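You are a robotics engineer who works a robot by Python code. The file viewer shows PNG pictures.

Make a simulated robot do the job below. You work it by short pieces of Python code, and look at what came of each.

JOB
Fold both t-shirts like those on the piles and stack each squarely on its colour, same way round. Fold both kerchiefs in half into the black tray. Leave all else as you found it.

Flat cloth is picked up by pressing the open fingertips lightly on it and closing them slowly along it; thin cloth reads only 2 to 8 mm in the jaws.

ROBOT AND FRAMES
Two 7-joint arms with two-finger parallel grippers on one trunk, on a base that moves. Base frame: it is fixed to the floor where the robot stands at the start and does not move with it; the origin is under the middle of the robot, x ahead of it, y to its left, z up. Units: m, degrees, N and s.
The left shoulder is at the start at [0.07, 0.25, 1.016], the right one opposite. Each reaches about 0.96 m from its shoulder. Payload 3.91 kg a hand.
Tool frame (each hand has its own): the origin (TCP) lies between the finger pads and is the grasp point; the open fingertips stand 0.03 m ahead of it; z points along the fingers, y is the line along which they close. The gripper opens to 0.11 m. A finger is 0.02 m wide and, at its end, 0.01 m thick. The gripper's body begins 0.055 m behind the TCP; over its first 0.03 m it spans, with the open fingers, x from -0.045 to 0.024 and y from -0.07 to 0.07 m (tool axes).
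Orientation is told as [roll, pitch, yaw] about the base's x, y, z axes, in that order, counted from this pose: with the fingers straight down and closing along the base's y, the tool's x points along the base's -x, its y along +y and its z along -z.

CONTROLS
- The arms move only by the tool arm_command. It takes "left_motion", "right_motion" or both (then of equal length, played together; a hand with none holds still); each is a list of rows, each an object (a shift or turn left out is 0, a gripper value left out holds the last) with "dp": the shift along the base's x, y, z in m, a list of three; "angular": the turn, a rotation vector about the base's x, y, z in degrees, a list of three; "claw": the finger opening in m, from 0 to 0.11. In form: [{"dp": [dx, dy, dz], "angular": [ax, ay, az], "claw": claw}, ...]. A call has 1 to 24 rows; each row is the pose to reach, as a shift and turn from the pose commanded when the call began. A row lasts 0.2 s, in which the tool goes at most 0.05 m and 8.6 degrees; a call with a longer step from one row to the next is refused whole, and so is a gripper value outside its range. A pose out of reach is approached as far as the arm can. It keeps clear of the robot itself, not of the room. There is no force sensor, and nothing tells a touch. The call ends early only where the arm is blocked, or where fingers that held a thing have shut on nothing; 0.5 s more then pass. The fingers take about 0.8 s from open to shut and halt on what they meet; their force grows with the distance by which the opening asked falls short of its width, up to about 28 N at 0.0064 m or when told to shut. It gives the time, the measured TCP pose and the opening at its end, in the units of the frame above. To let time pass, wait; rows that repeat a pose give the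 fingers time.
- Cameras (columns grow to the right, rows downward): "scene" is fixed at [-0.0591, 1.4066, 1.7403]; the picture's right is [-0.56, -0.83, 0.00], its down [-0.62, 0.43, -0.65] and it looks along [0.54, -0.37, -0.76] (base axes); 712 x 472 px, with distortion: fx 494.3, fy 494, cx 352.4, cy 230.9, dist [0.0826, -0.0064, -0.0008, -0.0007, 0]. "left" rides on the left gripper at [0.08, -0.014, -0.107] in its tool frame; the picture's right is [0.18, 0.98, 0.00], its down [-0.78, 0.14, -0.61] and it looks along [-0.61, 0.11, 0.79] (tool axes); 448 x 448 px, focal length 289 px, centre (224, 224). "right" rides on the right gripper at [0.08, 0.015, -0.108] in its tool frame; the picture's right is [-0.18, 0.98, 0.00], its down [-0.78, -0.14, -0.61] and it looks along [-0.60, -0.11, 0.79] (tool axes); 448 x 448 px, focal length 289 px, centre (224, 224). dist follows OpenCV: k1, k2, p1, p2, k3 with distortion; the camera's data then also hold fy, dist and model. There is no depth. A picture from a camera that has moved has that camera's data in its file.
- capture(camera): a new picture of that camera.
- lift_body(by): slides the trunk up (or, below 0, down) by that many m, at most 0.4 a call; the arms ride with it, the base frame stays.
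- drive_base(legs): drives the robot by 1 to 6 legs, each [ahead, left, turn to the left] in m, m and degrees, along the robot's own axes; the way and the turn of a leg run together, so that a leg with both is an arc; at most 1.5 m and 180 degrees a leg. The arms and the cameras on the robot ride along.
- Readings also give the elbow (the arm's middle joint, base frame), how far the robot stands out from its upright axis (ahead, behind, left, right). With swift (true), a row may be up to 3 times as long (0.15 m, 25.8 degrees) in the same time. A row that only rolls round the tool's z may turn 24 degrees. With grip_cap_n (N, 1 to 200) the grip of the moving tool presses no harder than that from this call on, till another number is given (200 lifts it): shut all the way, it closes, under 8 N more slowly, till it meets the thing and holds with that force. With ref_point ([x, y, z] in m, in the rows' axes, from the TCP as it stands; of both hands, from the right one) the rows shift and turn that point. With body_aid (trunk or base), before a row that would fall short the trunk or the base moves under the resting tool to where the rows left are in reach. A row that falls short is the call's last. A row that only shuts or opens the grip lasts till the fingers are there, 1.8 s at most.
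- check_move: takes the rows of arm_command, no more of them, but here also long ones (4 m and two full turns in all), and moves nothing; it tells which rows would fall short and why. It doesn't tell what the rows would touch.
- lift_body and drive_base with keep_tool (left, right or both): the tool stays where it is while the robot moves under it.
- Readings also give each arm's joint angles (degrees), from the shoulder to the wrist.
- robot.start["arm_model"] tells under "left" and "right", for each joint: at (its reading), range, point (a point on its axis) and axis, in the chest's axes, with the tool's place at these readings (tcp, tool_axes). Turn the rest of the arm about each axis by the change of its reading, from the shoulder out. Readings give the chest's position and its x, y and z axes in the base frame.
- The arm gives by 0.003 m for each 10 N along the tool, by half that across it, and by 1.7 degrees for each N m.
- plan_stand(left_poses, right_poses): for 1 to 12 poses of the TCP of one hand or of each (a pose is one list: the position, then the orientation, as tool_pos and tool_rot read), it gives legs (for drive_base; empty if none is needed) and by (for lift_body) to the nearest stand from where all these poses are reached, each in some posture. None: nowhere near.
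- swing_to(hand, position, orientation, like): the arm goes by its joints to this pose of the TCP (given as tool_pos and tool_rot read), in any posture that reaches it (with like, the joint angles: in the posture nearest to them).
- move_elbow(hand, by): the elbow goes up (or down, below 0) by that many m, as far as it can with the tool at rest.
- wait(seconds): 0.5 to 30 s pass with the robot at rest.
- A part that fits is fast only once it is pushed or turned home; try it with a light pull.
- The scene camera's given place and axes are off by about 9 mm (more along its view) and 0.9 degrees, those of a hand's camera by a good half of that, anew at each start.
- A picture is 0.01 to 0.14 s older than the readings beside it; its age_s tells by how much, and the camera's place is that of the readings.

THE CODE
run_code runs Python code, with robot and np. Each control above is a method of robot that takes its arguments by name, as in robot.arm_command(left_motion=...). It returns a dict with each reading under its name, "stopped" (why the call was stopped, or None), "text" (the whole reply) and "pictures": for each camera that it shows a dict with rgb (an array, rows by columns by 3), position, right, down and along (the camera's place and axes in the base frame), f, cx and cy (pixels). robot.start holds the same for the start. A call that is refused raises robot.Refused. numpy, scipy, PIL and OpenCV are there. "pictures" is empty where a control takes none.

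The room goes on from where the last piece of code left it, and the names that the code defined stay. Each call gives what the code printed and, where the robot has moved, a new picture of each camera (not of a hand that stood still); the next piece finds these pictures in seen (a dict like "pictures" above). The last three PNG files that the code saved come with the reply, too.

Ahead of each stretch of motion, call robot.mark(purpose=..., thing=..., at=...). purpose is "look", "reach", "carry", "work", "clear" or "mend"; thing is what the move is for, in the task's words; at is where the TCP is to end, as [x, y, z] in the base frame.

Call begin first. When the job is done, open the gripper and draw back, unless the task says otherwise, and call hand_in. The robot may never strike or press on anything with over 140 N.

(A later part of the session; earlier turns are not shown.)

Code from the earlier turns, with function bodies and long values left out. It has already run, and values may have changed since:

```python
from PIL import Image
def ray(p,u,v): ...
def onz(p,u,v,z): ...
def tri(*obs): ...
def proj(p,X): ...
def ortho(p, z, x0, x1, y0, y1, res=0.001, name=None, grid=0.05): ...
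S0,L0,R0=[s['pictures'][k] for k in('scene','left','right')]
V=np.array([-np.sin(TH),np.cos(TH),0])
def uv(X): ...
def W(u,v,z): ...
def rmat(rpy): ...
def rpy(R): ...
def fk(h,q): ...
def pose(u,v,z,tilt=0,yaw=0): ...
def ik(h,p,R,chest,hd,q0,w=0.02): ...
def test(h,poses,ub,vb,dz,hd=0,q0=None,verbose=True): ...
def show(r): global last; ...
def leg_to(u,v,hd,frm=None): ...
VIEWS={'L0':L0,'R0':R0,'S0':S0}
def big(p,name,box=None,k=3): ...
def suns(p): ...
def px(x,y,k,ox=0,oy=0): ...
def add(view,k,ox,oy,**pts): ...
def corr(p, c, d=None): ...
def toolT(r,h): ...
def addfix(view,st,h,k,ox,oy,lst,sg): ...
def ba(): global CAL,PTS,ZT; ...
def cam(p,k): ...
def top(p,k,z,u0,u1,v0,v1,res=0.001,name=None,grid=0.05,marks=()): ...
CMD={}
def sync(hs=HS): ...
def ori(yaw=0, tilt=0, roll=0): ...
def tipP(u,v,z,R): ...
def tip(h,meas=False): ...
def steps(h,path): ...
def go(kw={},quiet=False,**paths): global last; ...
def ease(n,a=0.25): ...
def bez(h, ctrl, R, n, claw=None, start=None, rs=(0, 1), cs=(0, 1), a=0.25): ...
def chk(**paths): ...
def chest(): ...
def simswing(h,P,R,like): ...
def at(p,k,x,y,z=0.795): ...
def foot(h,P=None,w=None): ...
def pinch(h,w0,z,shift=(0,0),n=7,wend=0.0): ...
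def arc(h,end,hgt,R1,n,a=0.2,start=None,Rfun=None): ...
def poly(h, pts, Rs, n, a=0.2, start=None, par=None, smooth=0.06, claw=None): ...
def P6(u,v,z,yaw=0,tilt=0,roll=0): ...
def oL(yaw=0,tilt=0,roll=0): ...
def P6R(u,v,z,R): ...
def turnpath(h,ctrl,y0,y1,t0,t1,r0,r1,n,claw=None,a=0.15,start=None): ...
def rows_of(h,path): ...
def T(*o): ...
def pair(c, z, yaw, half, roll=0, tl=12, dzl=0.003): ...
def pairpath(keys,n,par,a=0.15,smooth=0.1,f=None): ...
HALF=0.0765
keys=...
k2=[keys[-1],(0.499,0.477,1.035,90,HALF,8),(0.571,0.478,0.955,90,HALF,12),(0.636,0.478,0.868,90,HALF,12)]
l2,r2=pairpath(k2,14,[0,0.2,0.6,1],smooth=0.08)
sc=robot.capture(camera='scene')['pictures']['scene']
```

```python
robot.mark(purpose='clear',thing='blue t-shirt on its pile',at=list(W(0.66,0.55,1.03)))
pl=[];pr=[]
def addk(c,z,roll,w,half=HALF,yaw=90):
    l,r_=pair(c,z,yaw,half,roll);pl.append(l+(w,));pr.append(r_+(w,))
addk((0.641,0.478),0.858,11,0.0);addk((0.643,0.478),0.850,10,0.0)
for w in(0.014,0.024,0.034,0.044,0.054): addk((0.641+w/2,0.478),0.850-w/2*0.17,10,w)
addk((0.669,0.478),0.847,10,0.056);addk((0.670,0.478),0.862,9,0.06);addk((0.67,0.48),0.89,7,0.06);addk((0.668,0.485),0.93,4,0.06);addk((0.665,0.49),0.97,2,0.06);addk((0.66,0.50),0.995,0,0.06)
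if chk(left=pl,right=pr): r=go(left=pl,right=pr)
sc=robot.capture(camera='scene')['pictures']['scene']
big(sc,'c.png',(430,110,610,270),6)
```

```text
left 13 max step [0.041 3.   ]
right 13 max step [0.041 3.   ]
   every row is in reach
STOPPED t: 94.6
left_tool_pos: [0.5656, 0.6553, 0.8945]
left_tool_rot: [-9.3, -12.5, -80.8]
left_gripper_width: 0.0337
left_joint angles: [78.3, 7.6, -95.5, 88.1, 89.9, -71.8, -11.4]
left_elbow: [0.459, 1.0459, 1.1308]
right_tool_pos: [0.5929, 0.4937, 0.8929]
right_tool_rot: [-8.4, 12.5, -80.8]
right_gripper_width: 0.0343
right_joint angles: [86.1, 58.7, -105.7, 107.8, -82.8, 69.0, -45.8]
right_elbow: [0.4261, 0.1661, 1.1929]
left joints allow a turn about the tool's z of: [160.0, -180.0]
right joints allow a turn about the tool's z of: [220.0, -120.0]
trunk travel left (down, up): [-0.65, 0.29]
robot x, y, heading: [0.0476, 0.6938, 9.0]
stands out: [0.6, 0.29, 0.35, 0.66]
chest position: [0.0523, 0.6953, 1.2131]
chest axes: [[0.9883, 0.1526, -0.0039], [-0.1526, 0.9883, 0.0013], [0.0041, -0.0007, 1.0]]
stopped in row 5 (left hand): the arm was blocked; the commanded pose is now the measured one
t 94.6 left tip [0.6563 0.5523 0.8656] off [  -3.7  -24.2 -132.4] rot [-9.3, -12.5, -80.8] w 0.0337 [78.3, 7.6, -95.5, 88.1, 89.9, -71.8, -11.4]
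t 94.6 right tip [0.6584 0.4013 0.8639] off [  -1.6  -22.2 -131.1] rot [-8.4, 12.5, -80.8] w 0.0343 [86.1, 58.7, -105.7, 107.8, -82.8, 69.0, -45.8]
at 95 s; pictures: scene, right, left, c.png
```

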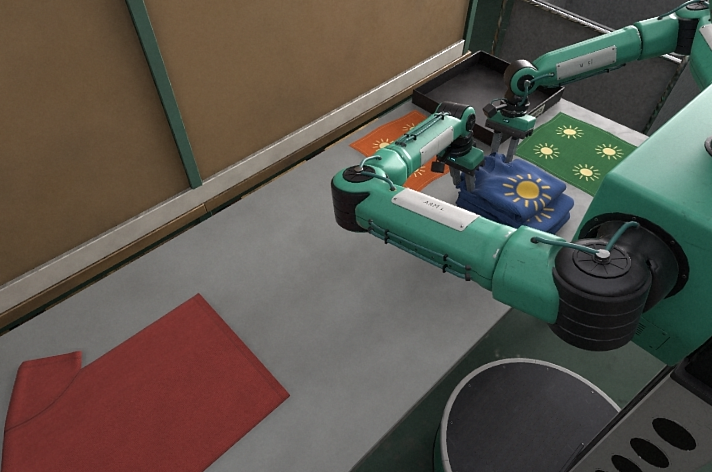

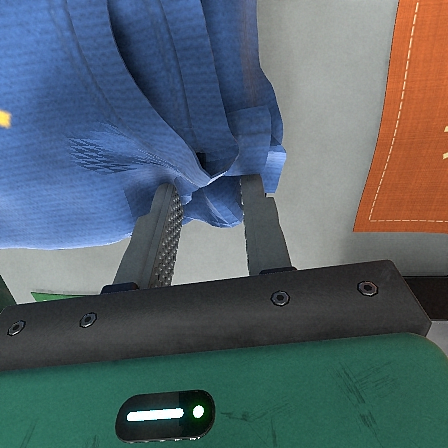

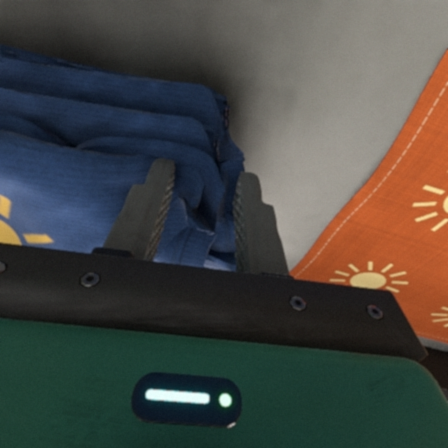

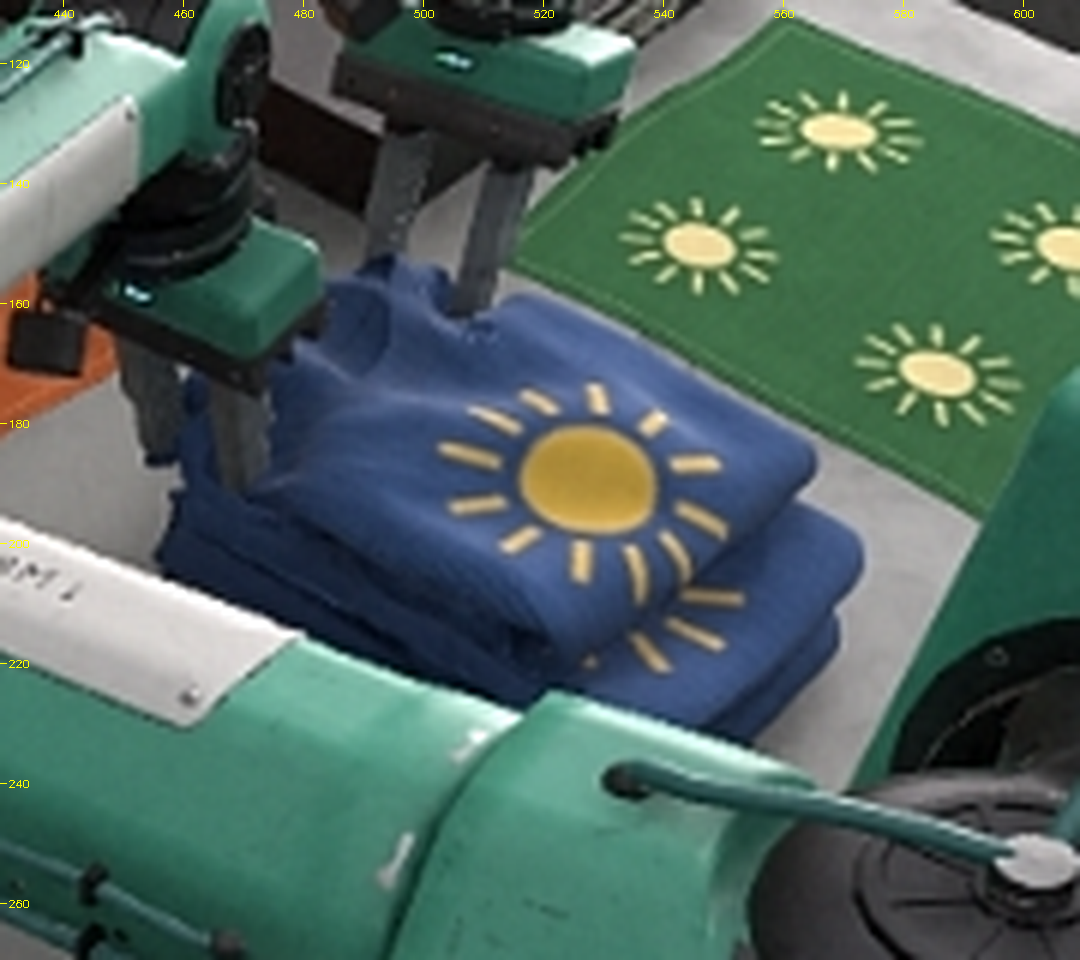

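```python
sync()
a=np.array(Image.fromarray(VIEWS['S1']['rgb'][140:260,440:600]).resize((800,600),Image.LANCZOS));b=np.array(Image.fromarray(sc['rgb'][140:260,440:600]).resize((800,600),Image.LANCZOS))
Image.fromarray(np.hstack([a,b])).save('a.png')
big(seen['right'],'b.png',(0,0,330,270),4);big(seen['left'],'c.png',(0,30,330,280),4)
```

```text
at 95 s; pictures: a.png, b.png, c.png
```

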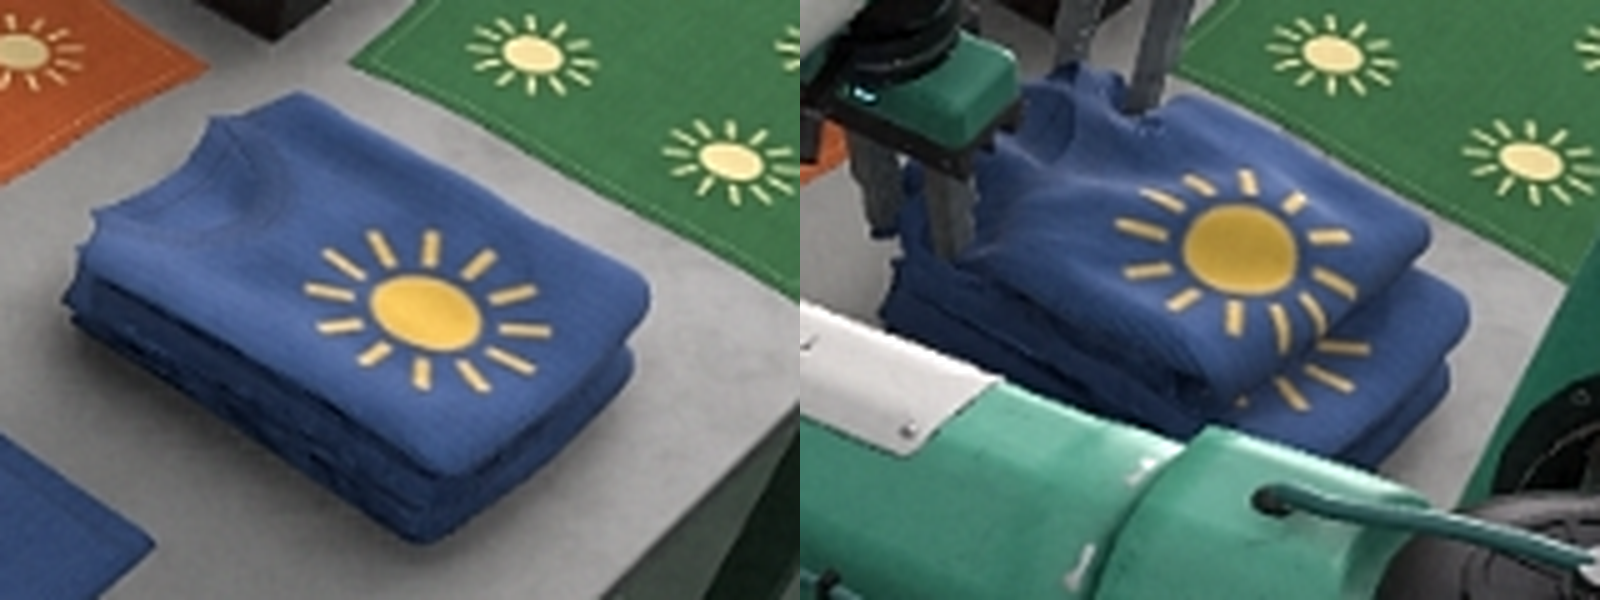

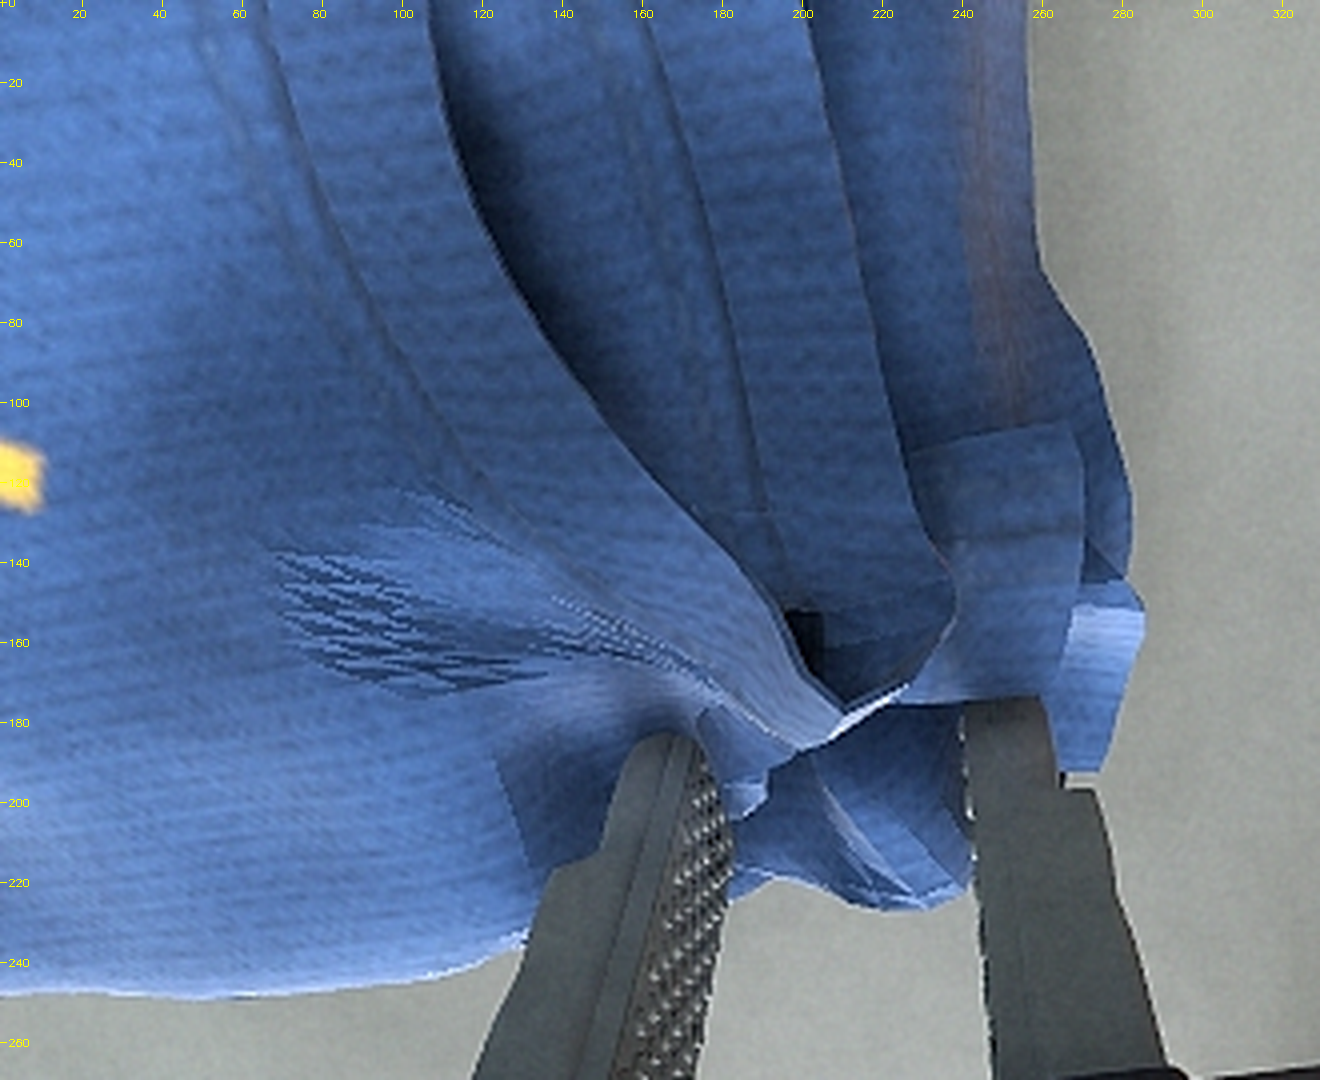

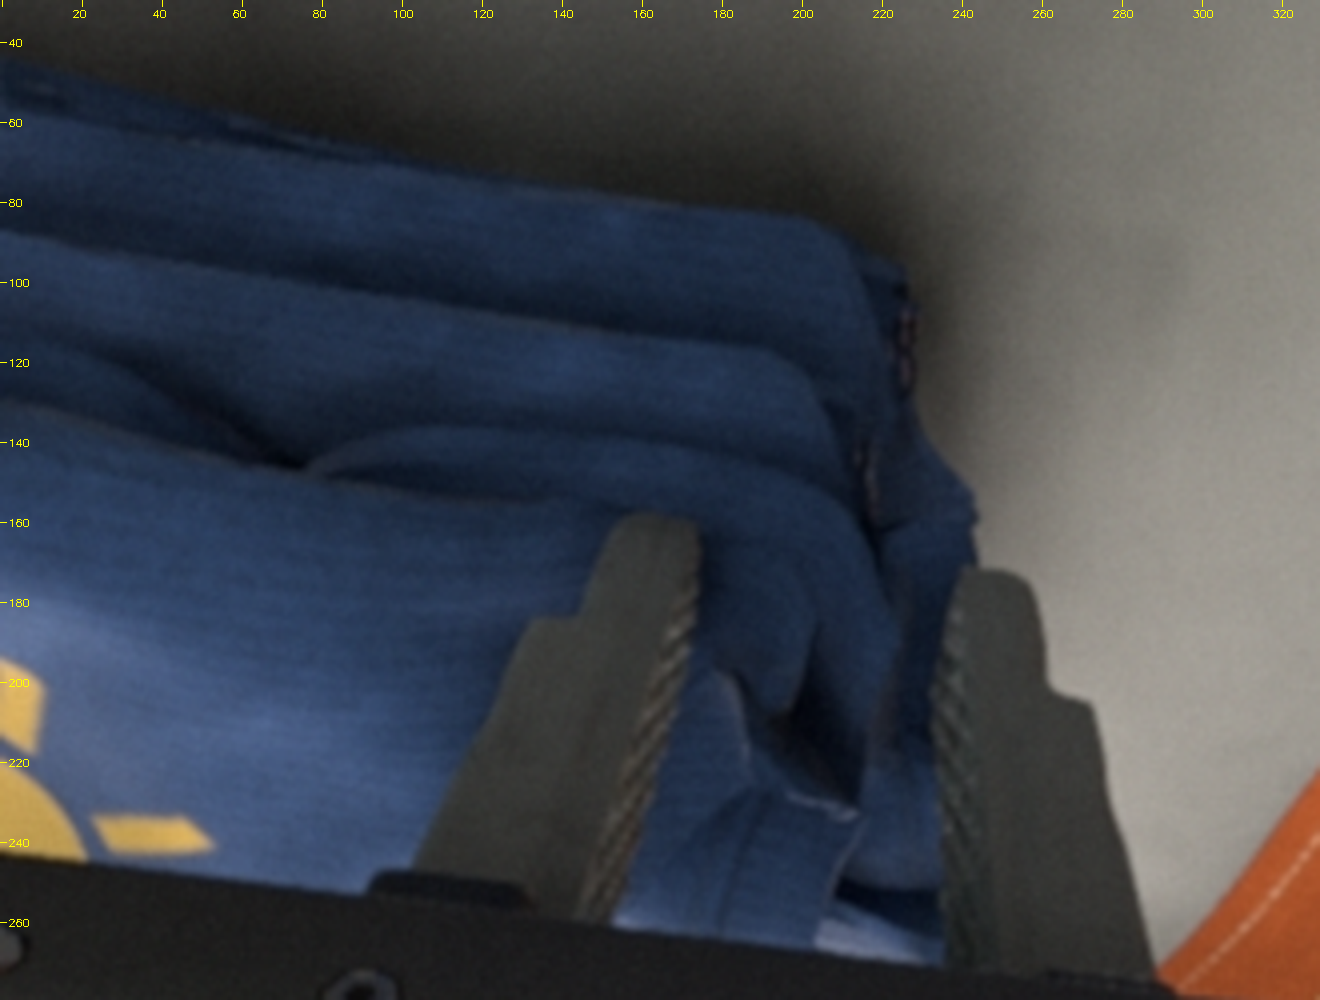

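```python
robot.mark(purpose='mend',thing='blue t-shirt, shifted on its pile',at=list(W(0.64,0.55,1.02)))
pl=bez('left',[(0.657,0.553,0.92),(0.62,0.555,0.99)],oL(90,-12,0),7,claw=0.04)
pr=bez('right',[(0.659,0.401,0.92),(0.62,0.40,0.99)],oL(90,12,0),7,claw=0.04)
if chk(left=pl,right=pr): r=go(left=pl,right=pr)
sc=robot.capture(camera='scene')['pictures']['scene']
big(sc,'c.png',(430,110,610,270),6)
```

```text
left 7 max step [0.025 1.766]
right 7 max step [0.026 1.611]
   every row is in reach
t 96.8 left tip [0.6189 0.5548 0.9885] off [-1.1 -0.2 -1.5] rot [-0.2, -12.3, -80.9] w 0.0405 [89.7, 9.4, -91.1, 103.8, 88.4, -76.6, 4.8]
t 96.8 right tip [0.6184 0.4005 0.9874] off [-1.6  0.5 -2.6] rot [-0.7, 11.8, -80.7] w 0.0401 [97.4, 68.1, -100.3, 123.9, -82.4, 76.4, -36.2]
at 97 s; pictures: scene, right, left, c.png
```

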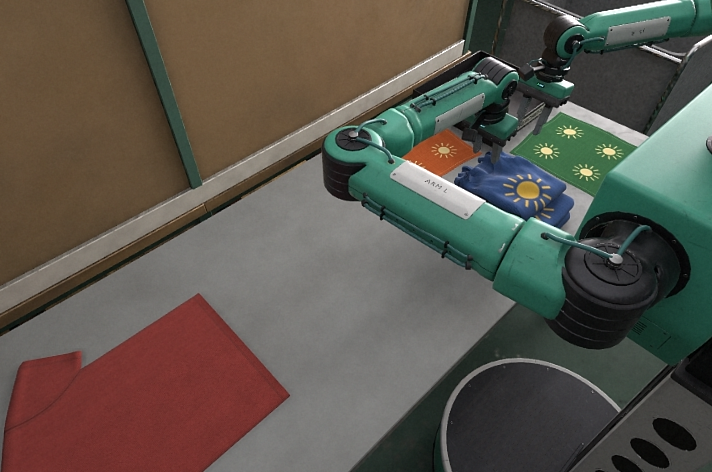

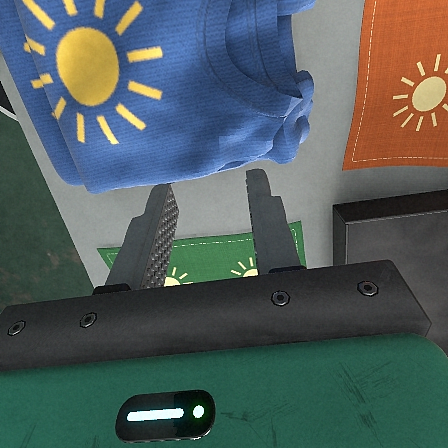

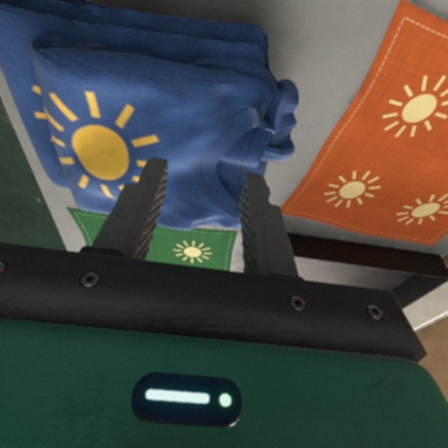

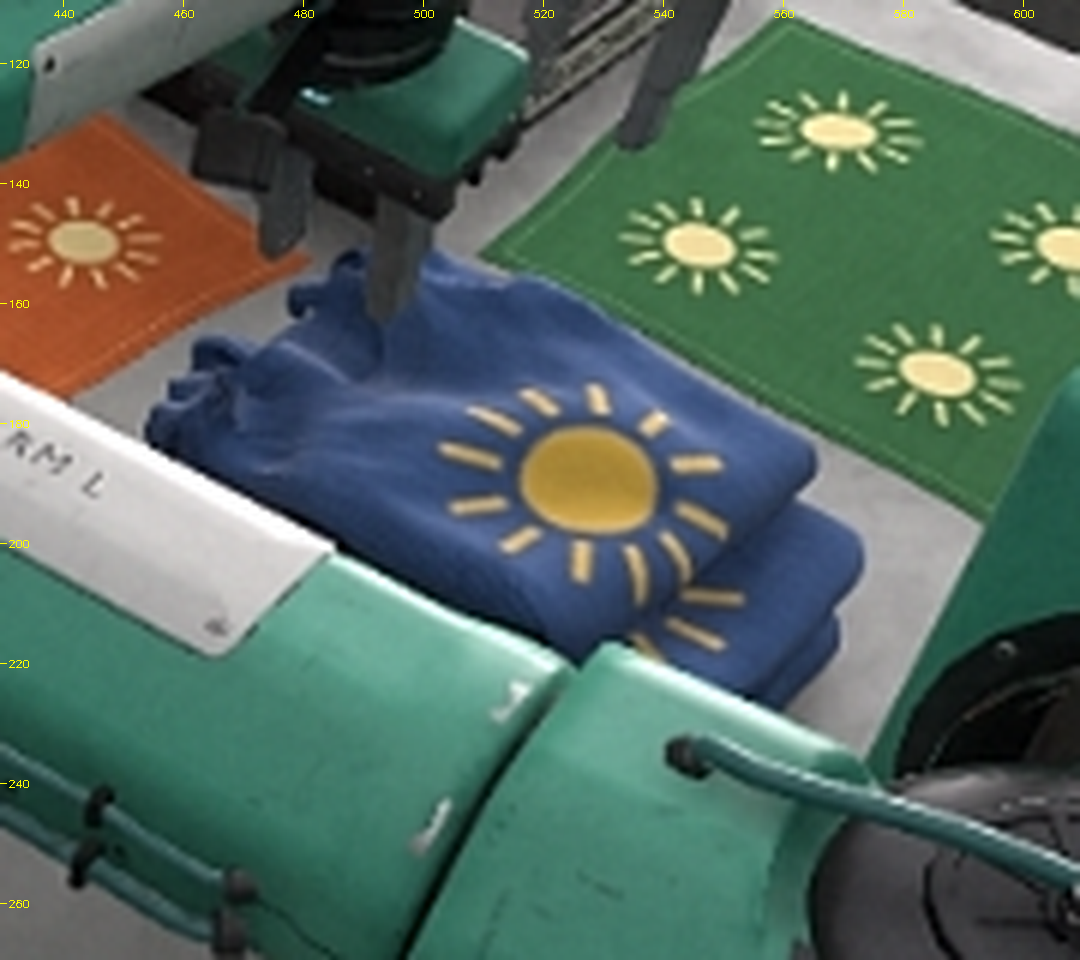

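```python
LA,RA,SA=seen['left'],seen['right'],seen['scene']
print('sun',T((LA,'L',100,152),(RA,'R',87,66),(SA,'S',527.5,189.3)))
print('right near corner',T((RA,'R',90,192),(SA,'S',565,186)))
a=top(LA,'L',0.865,0.38,0.78,0.34,0.62,0.0005,grid=0.02);b=top(RA,'R',0.865,0.38,0.78,0.34,0.62,0.0005,grid=0.02)
Image.fromarray(np.hstack([a[:800],b[:800]])).save('a.png')
big(LA,'b.png',(0,0,320,260),4);big(RA,'c.png',(0,0,340,220),4)
```

```text
sun (array([0.5281, 0.4818, 0.8935]), [0.0031, 0.002, 0.0016])
right near corner (array([0.4827, 0.3779, 0.8705]), [0.001, 0.001])
at 97 s; pictures: a.png, b.png, c.png
```

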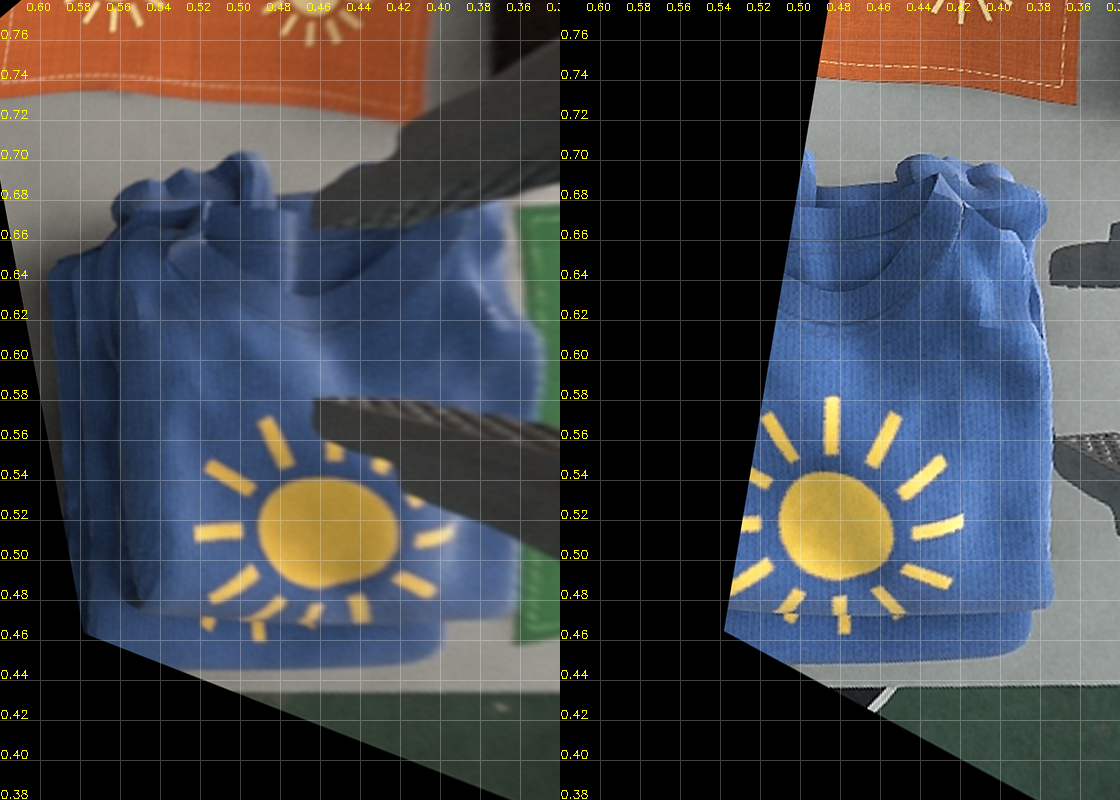

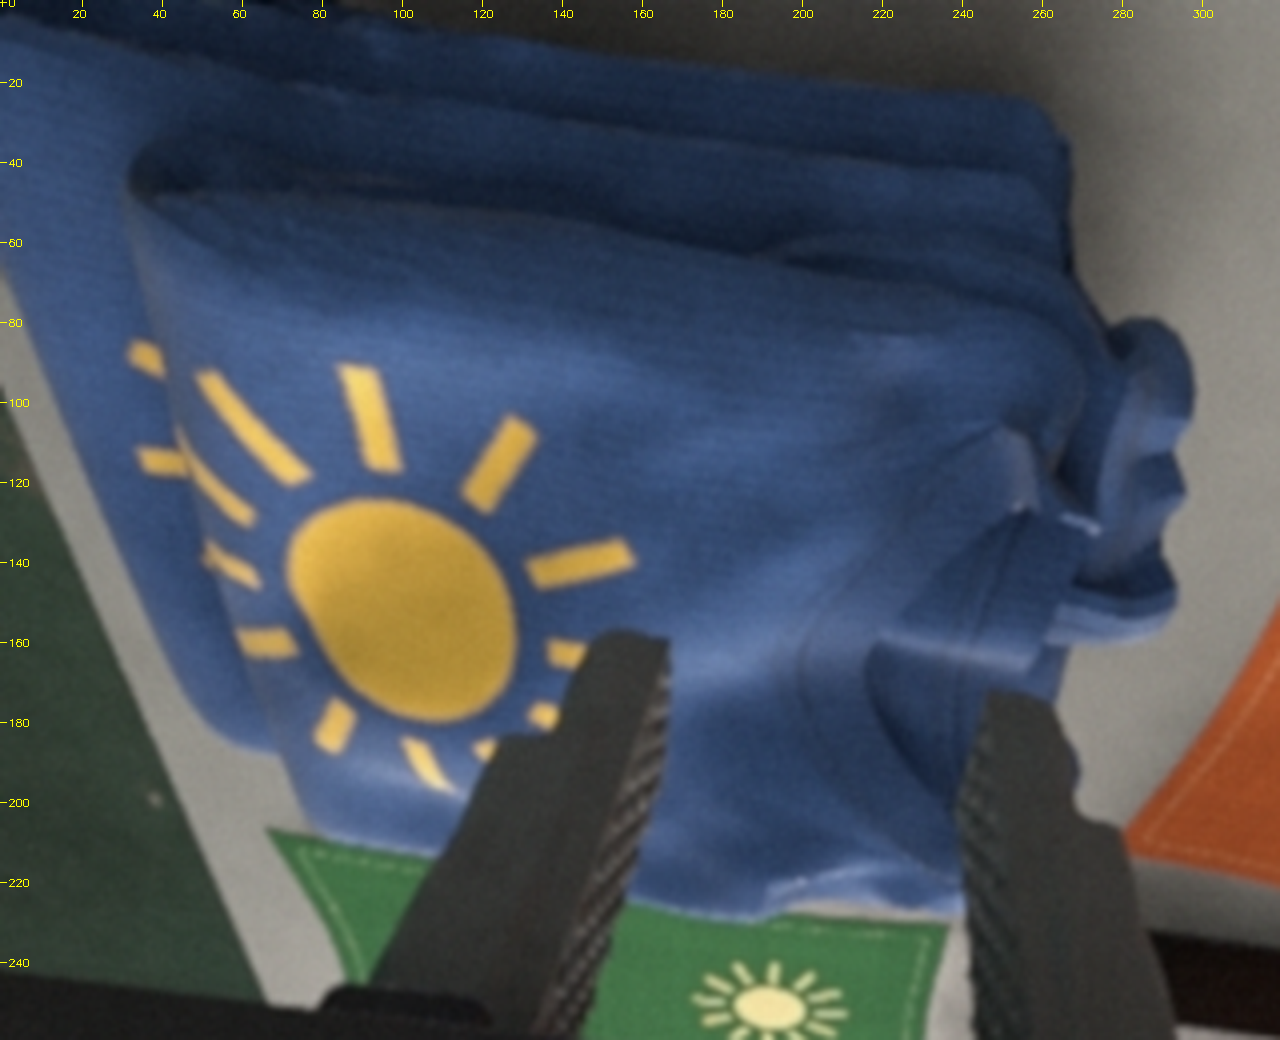

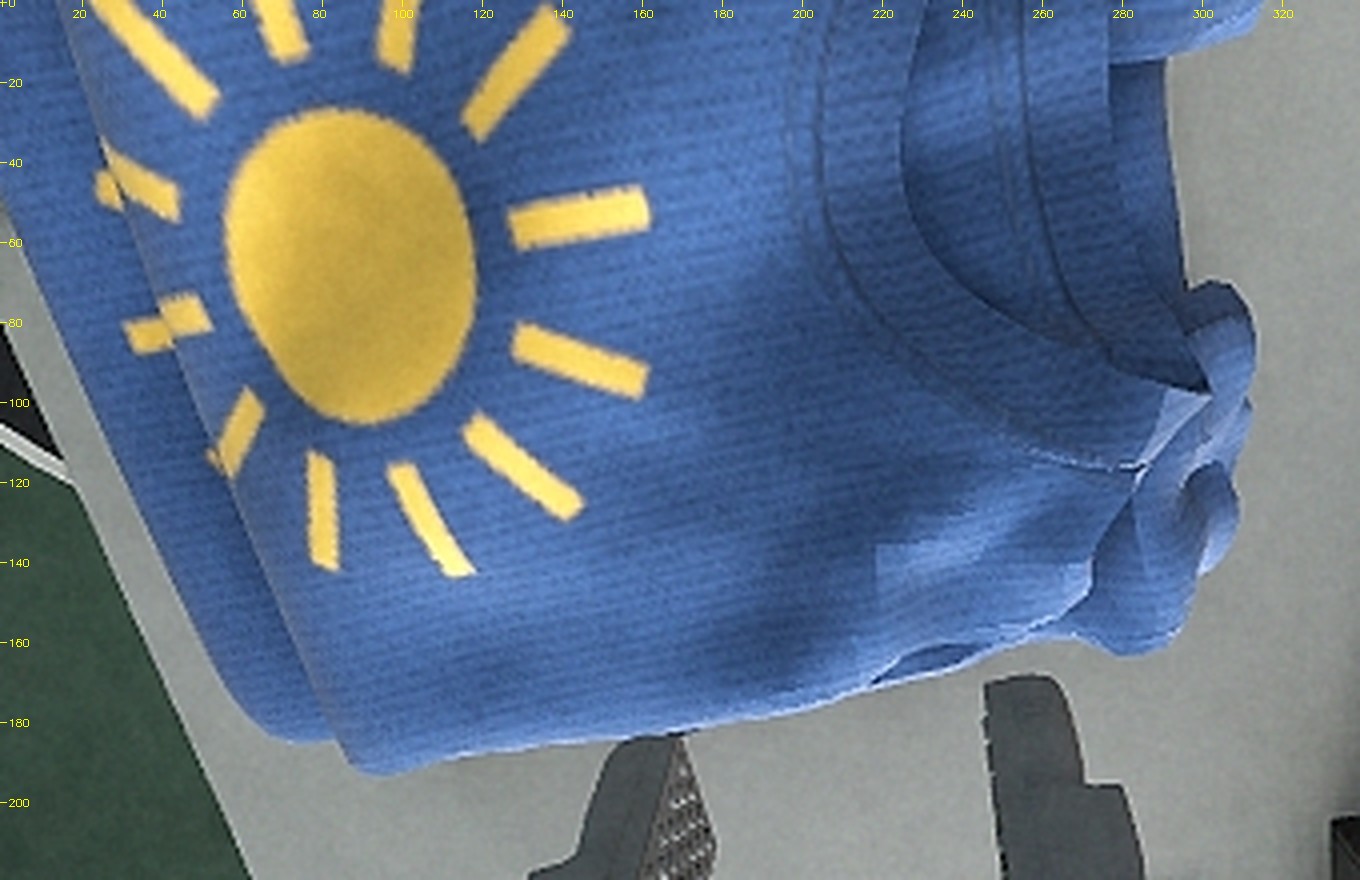

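```python
def key2(u,z,roll,w=None,v=0.470,half=0.075):
    l,r_=pair((u,v),z,90,half,roll);return l+(w,),r_+(w,)
seq=[key2(0.55,0.96,-5),key2(0.49,0.91,-12),key2(0.488,0.866,-12),key2(0.48,0.89,-12),key2(0.45,0.88,-12),key2(0.44,0.868,-12),key2(0.44,0.93,-12)]
chk(left=[k[0] for k in seq],right=[k[1] for k in seq])
for z in(0.86,0.87,0.88): print(at(LA,'L',32,43,z),at(SA,'S',527,219,z))
```

```text
left 7 max step [0.081 7.   ]
right 7 max step [0.081 7.   ]
   right hand would fall short: row 2, 3, 4, 5, 6, 7 (row 2: joint 4 at its end (1 is at the shoulder); short by 0.036 m and 3.0 degrees; the last pose is in reach with the trunk moved by 0.15 m; with body_aid the robot looks for a place from which the rows are in reach)
[0.4741 0.5514 0.86  ] [0.4855 0.5334 0.86  ]
[0.4799 0.5558 0.87  ] [0.4819 0.5433 0.87  ]
[0.4857 0.5603 0.88  ] [0.4783 0.5531 0.88  ]
at 97 s; pictures: scene
```

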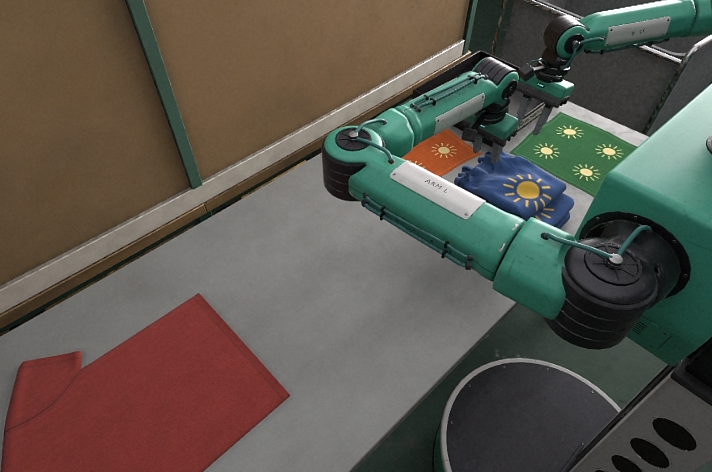

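```python
show(robot.drive_base(legs=[leg_to(0.035,0.68,0)]));sync()
pl=bez('left',[(0.49,0.541,0.94),(0.489,0.541,0.897)],oL(90,-12,-12),6,claw=0.036)
pr=bez('right',[(0.49,0.397,0.94),(0.489,0.397,0.894)],oL(90,12,-12),6,claw=0.036)
if chk(left=pl+[k[0] for k in seq[2:]],right=pr+[k[1] for k in seq[2:]]): r=go(left=pl,right=pr)
```

```text
t 98.6 stopped None
  left [0.5027 0.5623 1.0173] [-0.3, -12.3, -81.1] w 0.0405 [89.7, 9.4, -91.2, 103.7, 88.4, -76.6, 4.8]
  right [0.5016 0.3949 1.0167] [-0.5, 11.9, -81.4] w 0.0401 [97.3, 68.3, -100.2, 124.0, -82.6, 76.2, -35.7]
  base [0.0369 0.6831] 8.6 chest z 1.215
left 11 max step [0.062 2.739]
right 11 max step [0.062 2.761]
   every row is in reach
t 100.2 left tip [0.488  0.5408 0.8972] off [-1.  -0.2  0.2] rot [12.1, -11.8, -81.3] w 0.0364 [85.4, 4.9, -102.1, 107.7, 66.1, -71.7, 19.4]
t 100.2 right tip [0.4883 0.3978 0.8944] off [-0.7  0.8  0.4] rot [12.0, 11.9, -80.9] w 0.036 [85.6, 72.6, -105.3, 131.0, -109.5, 60.2, -27.0]
at 100 s; pictures: scene, right, left
```

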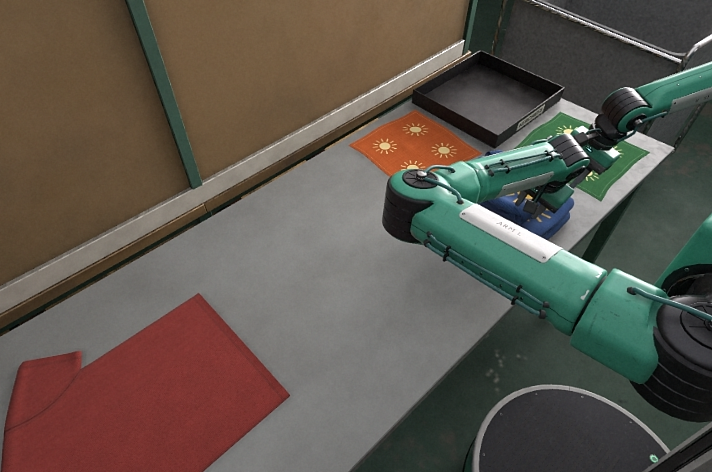

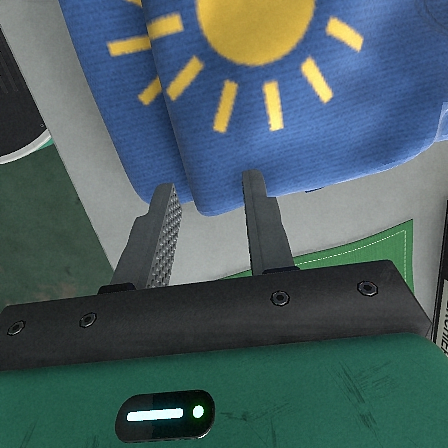

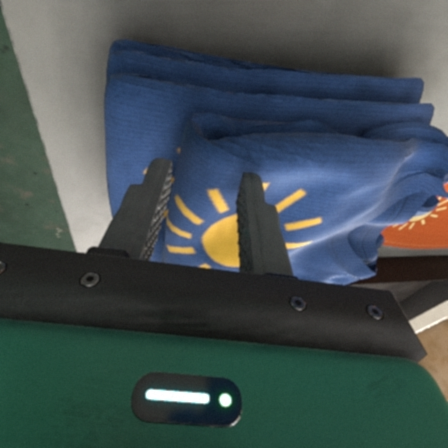

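```python
LB,RB=seen['left'],seen['right']
print(T((RB,'R',203,214),(RA,'R',90,192)),T((LB,'L',191,120),(LA,'L',33,40)),T((LB,'L',180,150),(LA,'L',34,48)))
a=top(LB,'L',0.872,0.42,0.60,0.44,0.62,0.0003,grid=0.02,marks=foot('left'));b=top(RB,'R',0.872,0.42,0.60,0.34,0.52,0.0003,grid=0.02,marks=foot('right'))
Image.fromarray(np.hstack([a[:600],b[:600]])).save('a.png');big(LB,'b.png',(90,30,448,290),3)
```

```text
(array([0.4812, 0.3767, 0.8698]), [0.0003, 0.0003]) (array([0.4814, 0.5586, 0.8696]), [0.0006, 0.0006]) (array([0.4783, 0.5479, 0.8726]), [0.0056, 0.0056])
at 100 s; pictures: a.png, b.png
```

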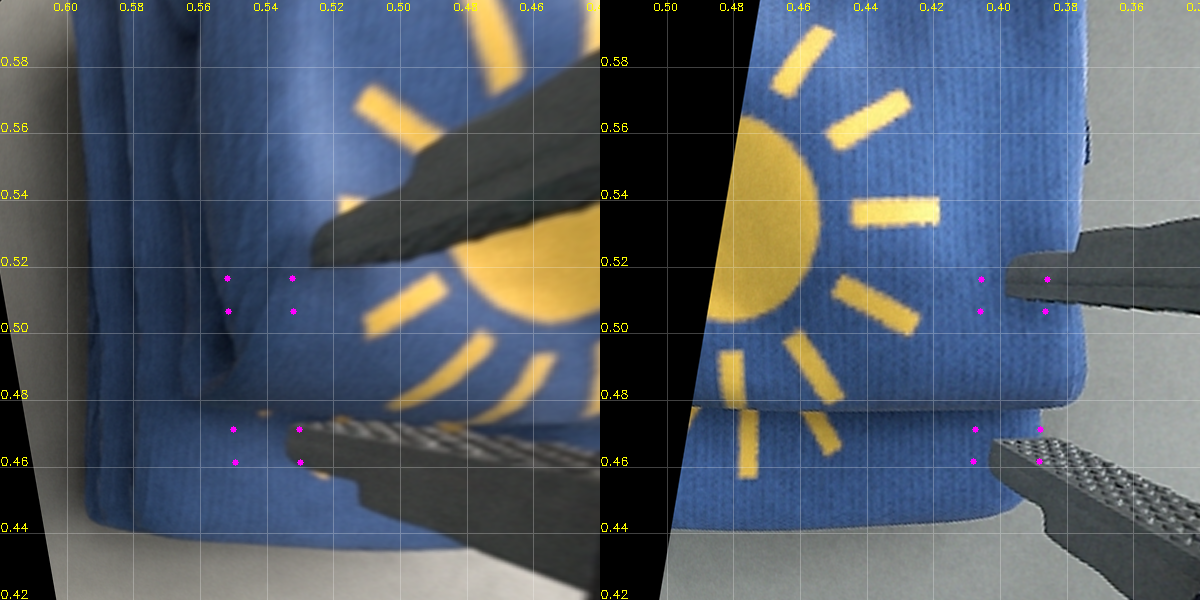

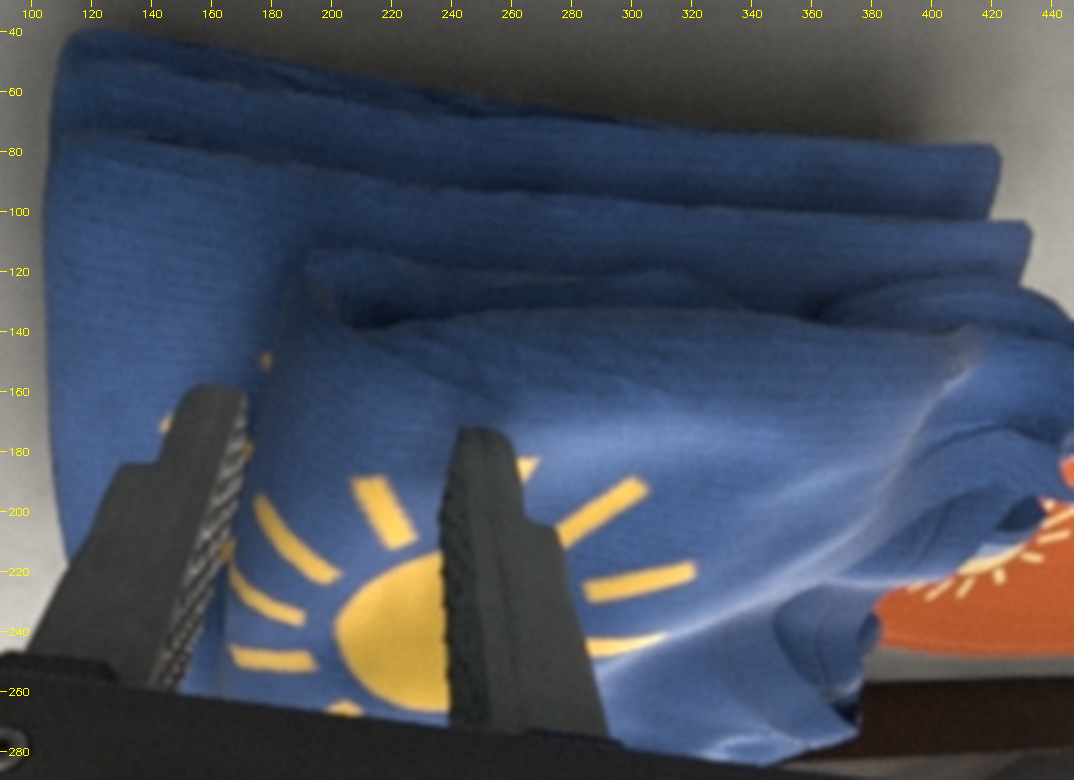

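```python
r=go(left=bez('left',[(0.491,0.540,0.8705)],CMD['left'][1],3),right=bez('right',[(0.491,0.395,0.8685)],CMD['right'][1],3))
ol=tip('left',True)[2]-tip('left')[2];orr=tip('right',True)[2]-tip('right')[2]
pl=pinch('left',0.036,tip('left')[2]+max(0,ol-0.001),(-0.003,0),n=5);pr=pinch('right',0.036,tip('right')[2]+max(0,orr-0.001),(-0.003,0),n=5)
r=go(left=pl+pl[-1:]*2,right=pr+pr[-1:]*2)
```

```text
t 101.3 left tip [0.4904 0.54   0.8711] off [-0.6  0.   0.6] rot [12.2, -11.8, -81.3] w 0.0364 [83.2, 4.5, -103.9, 106.1, 63.6, -70.1, 19.2]
t 101.3 right tip [0.4906 0.3952 0.8689] off [-0.4  0.2  0.4] rot [12.1, 11.8, -80.8] w 0.0364 [85.0, 71.6, -108.9, 129.1, -112.5, 56.8, -26.5]
t 108.8 left tip [0.4881 0.5401 0.8725] off [0.1 0.1 2. ] rot [12.0, -12.1, -80.8] w 0.0078 [83.1, 4.6, -103.7, 106.4, 63.5, -70.4, 19.9]
t 108.8 right tip [0.4876 0.3954 0.8703] off [-0.4  0.4  1.8] rot [12.1, 12.1, -80.8] w 0.0071 [84.8, 72.1, -108.8, 129.6, -112.4, 56.6, -26.6]
at 109 s; pictures: scene, right, left
```

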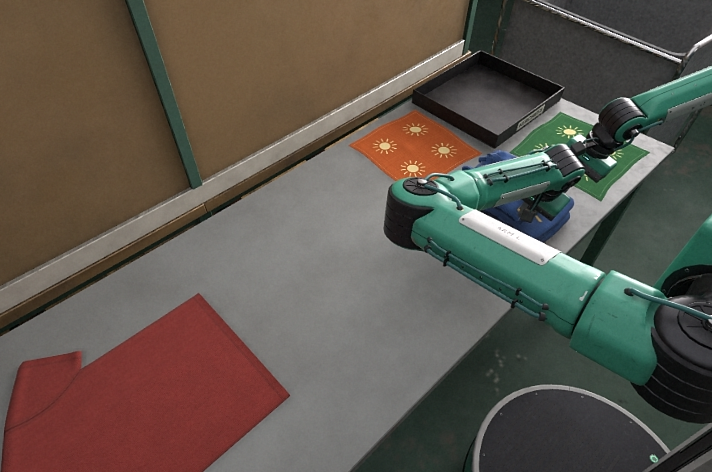

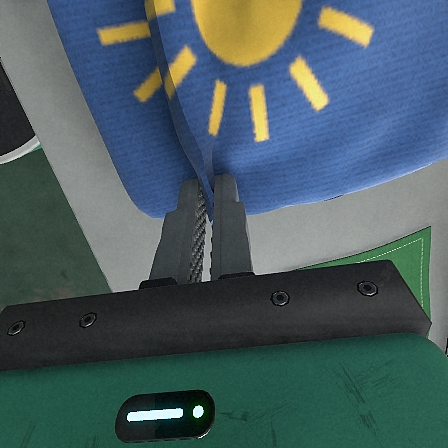

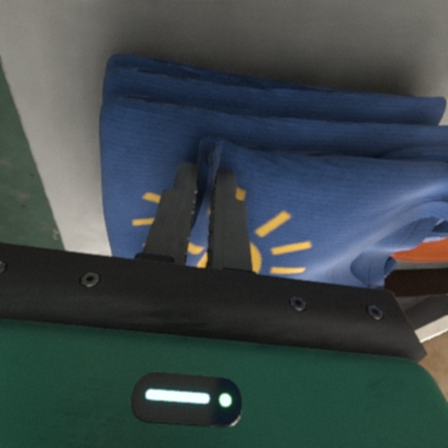

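```python
pl=poly('left',[(0.484,0.541,0.885),(0.462,0.543,0.883),(0.455,0.543,0.875)],[CMD['left'][1]]*3,6,par=[0.3,0.8,1])
pr=poly('right',[(0.484,0.396,0.883),(0.462,0.398,0.881),(0.455,0.398,0.873)],[CMD['right'][1]]*3,6,par=[0.3,0.8,1])
r=go(left=pl,right=pr)
```

```text
t 110.4 left tip [0.4545 0.5433 0.8758] off [-0.5  0.3  0.8] rot [11.9, -12.0, -80.8] w 0.0075 [82.7, 4.1, -103.8, 111.1, 61.8, -72.8, 24.8]
t 110.4 right tip [0.4547 0.3988 0.8735] off [-0.3  0.8  0.5] rot [12.1, 12.1, -80.9] w 0.0065 [83.5, 74.9, -108.6, 134.9, -115.8, 57.8, -23.6]
at 110 s; pictures: scene, right, left
```

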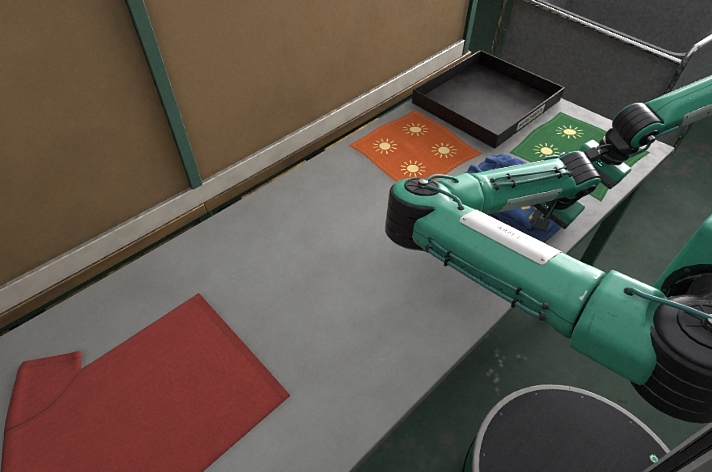

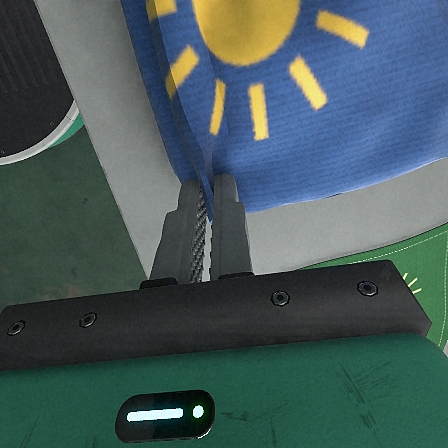

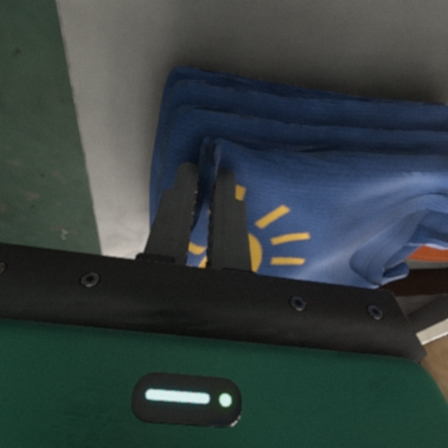

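```python
robot.mark(purpose='clear',thing='blue t-shirt on its pile',at=list(W(0.56,0.56,1.06)))
Rl,Rr_=CMD['left'][1],CMD['right'][1]
pl=[tipP(0.449,0.543,0.875,Rl)+(0.02,),tipP(0.443,0.543,0.876,Rl)+(0.034,),tipP(0.441,0.543,0.884,Rl)+(0.04,)]
pr=[tipP(0.449,0.398,0.873,Rr_)+(0.02,),tipP(0.443,0.398,0.874,Rr_)+(0.034,),tipP(0.441,0.398,0.882,Rr_)+(0.04,)]
pl+=bez('left',[(0.44,0.545,0.98),(0.57,0.60,1.06)],oL(90,-12,0),8,claw=0.04,start=pl[-1][:2])
pr+=bez('right',[(0.44,0.398,0.98),(0.57,0.41,1.06)],oL(90,0,0),8,claw=0.04,start=pr[-1][:2])
if chk(left=pl,right=pr): r=go(left=pl,right=pr)
Sc=cam(S0,'S')
for q in[(645,12),(563,50),(640,222)]:
    o,d=ray(Sc,*q);t=(1.03-o@V)/(d@V);print('head',uv(o+t*d))
```

```text
left 11 max step [0.04 2.  ]
right 11 max step [0.039 2.826]
   every row is in reach
t 113.1 left tip [0.5686 0.6001 1.0608] off [-1.4  0.1  0.8] rot [-0.3, -11.9, -81.0] w 0.0398 [94.4, 14.6, -85.7, 97.3, 96.3, -82.8, -6.7]
t 113.1 right tip [0.5695 0.4099 1.0601] off [-0.5 -0.1  0.1] rot [-0.1, 0.0, -80.8] w 0.0394 [103.8, 55.1, -96.7, 112.4, -81.1, 91.3, -33.7]
head [0.2832 1.03   1.5799]
head [0.3271 1.03   1.5375]
head [0.217  1.03   1.4283]
at 113 s; pictures: scene, right, left
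```

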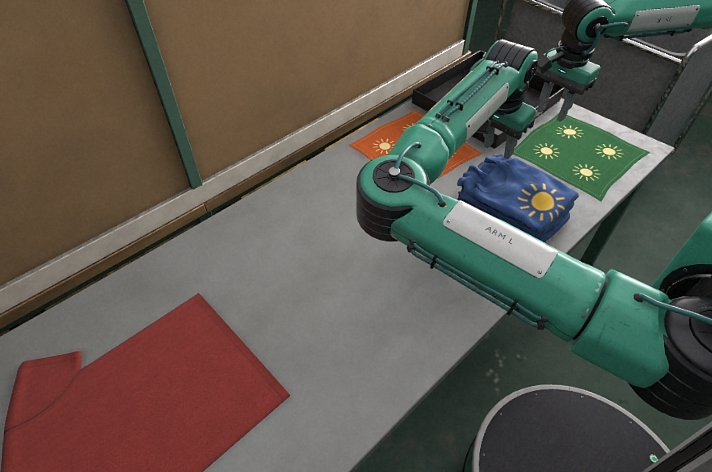

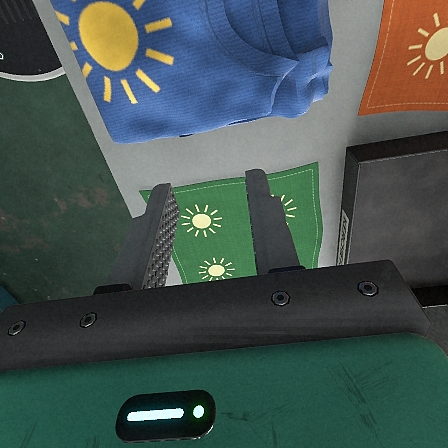

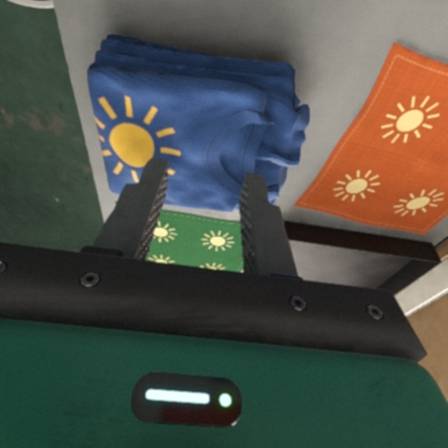

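```python
LC,RC,SC=seen['left'],seen['right'],seen['scene']
print('sun',T((LC,'L',131,144),(RC,'R',108,36),(SC,'S',542,201)))
a=top(LC,'L',0.872,0.38,0.78,0.34,0.62,0.0005,grid=0.02);b=top(RC,'R',0.872,0.38,0.78,0.34,0.62,0.0005,grid=0.02)
Image.fromarray(np.hstack([a[:800],b[:800]])).save('a.png')
big(SC,'c.png',(430,120,610,260),6);big(LC,'b.png',(70,20,330,230),4)
```

```text
sun (array([0.4834, 0.4846, 0.8887]), [0.0025, 0.0014, 0.002])
at 113 s; pictures: a.png, c.png, b.png
```

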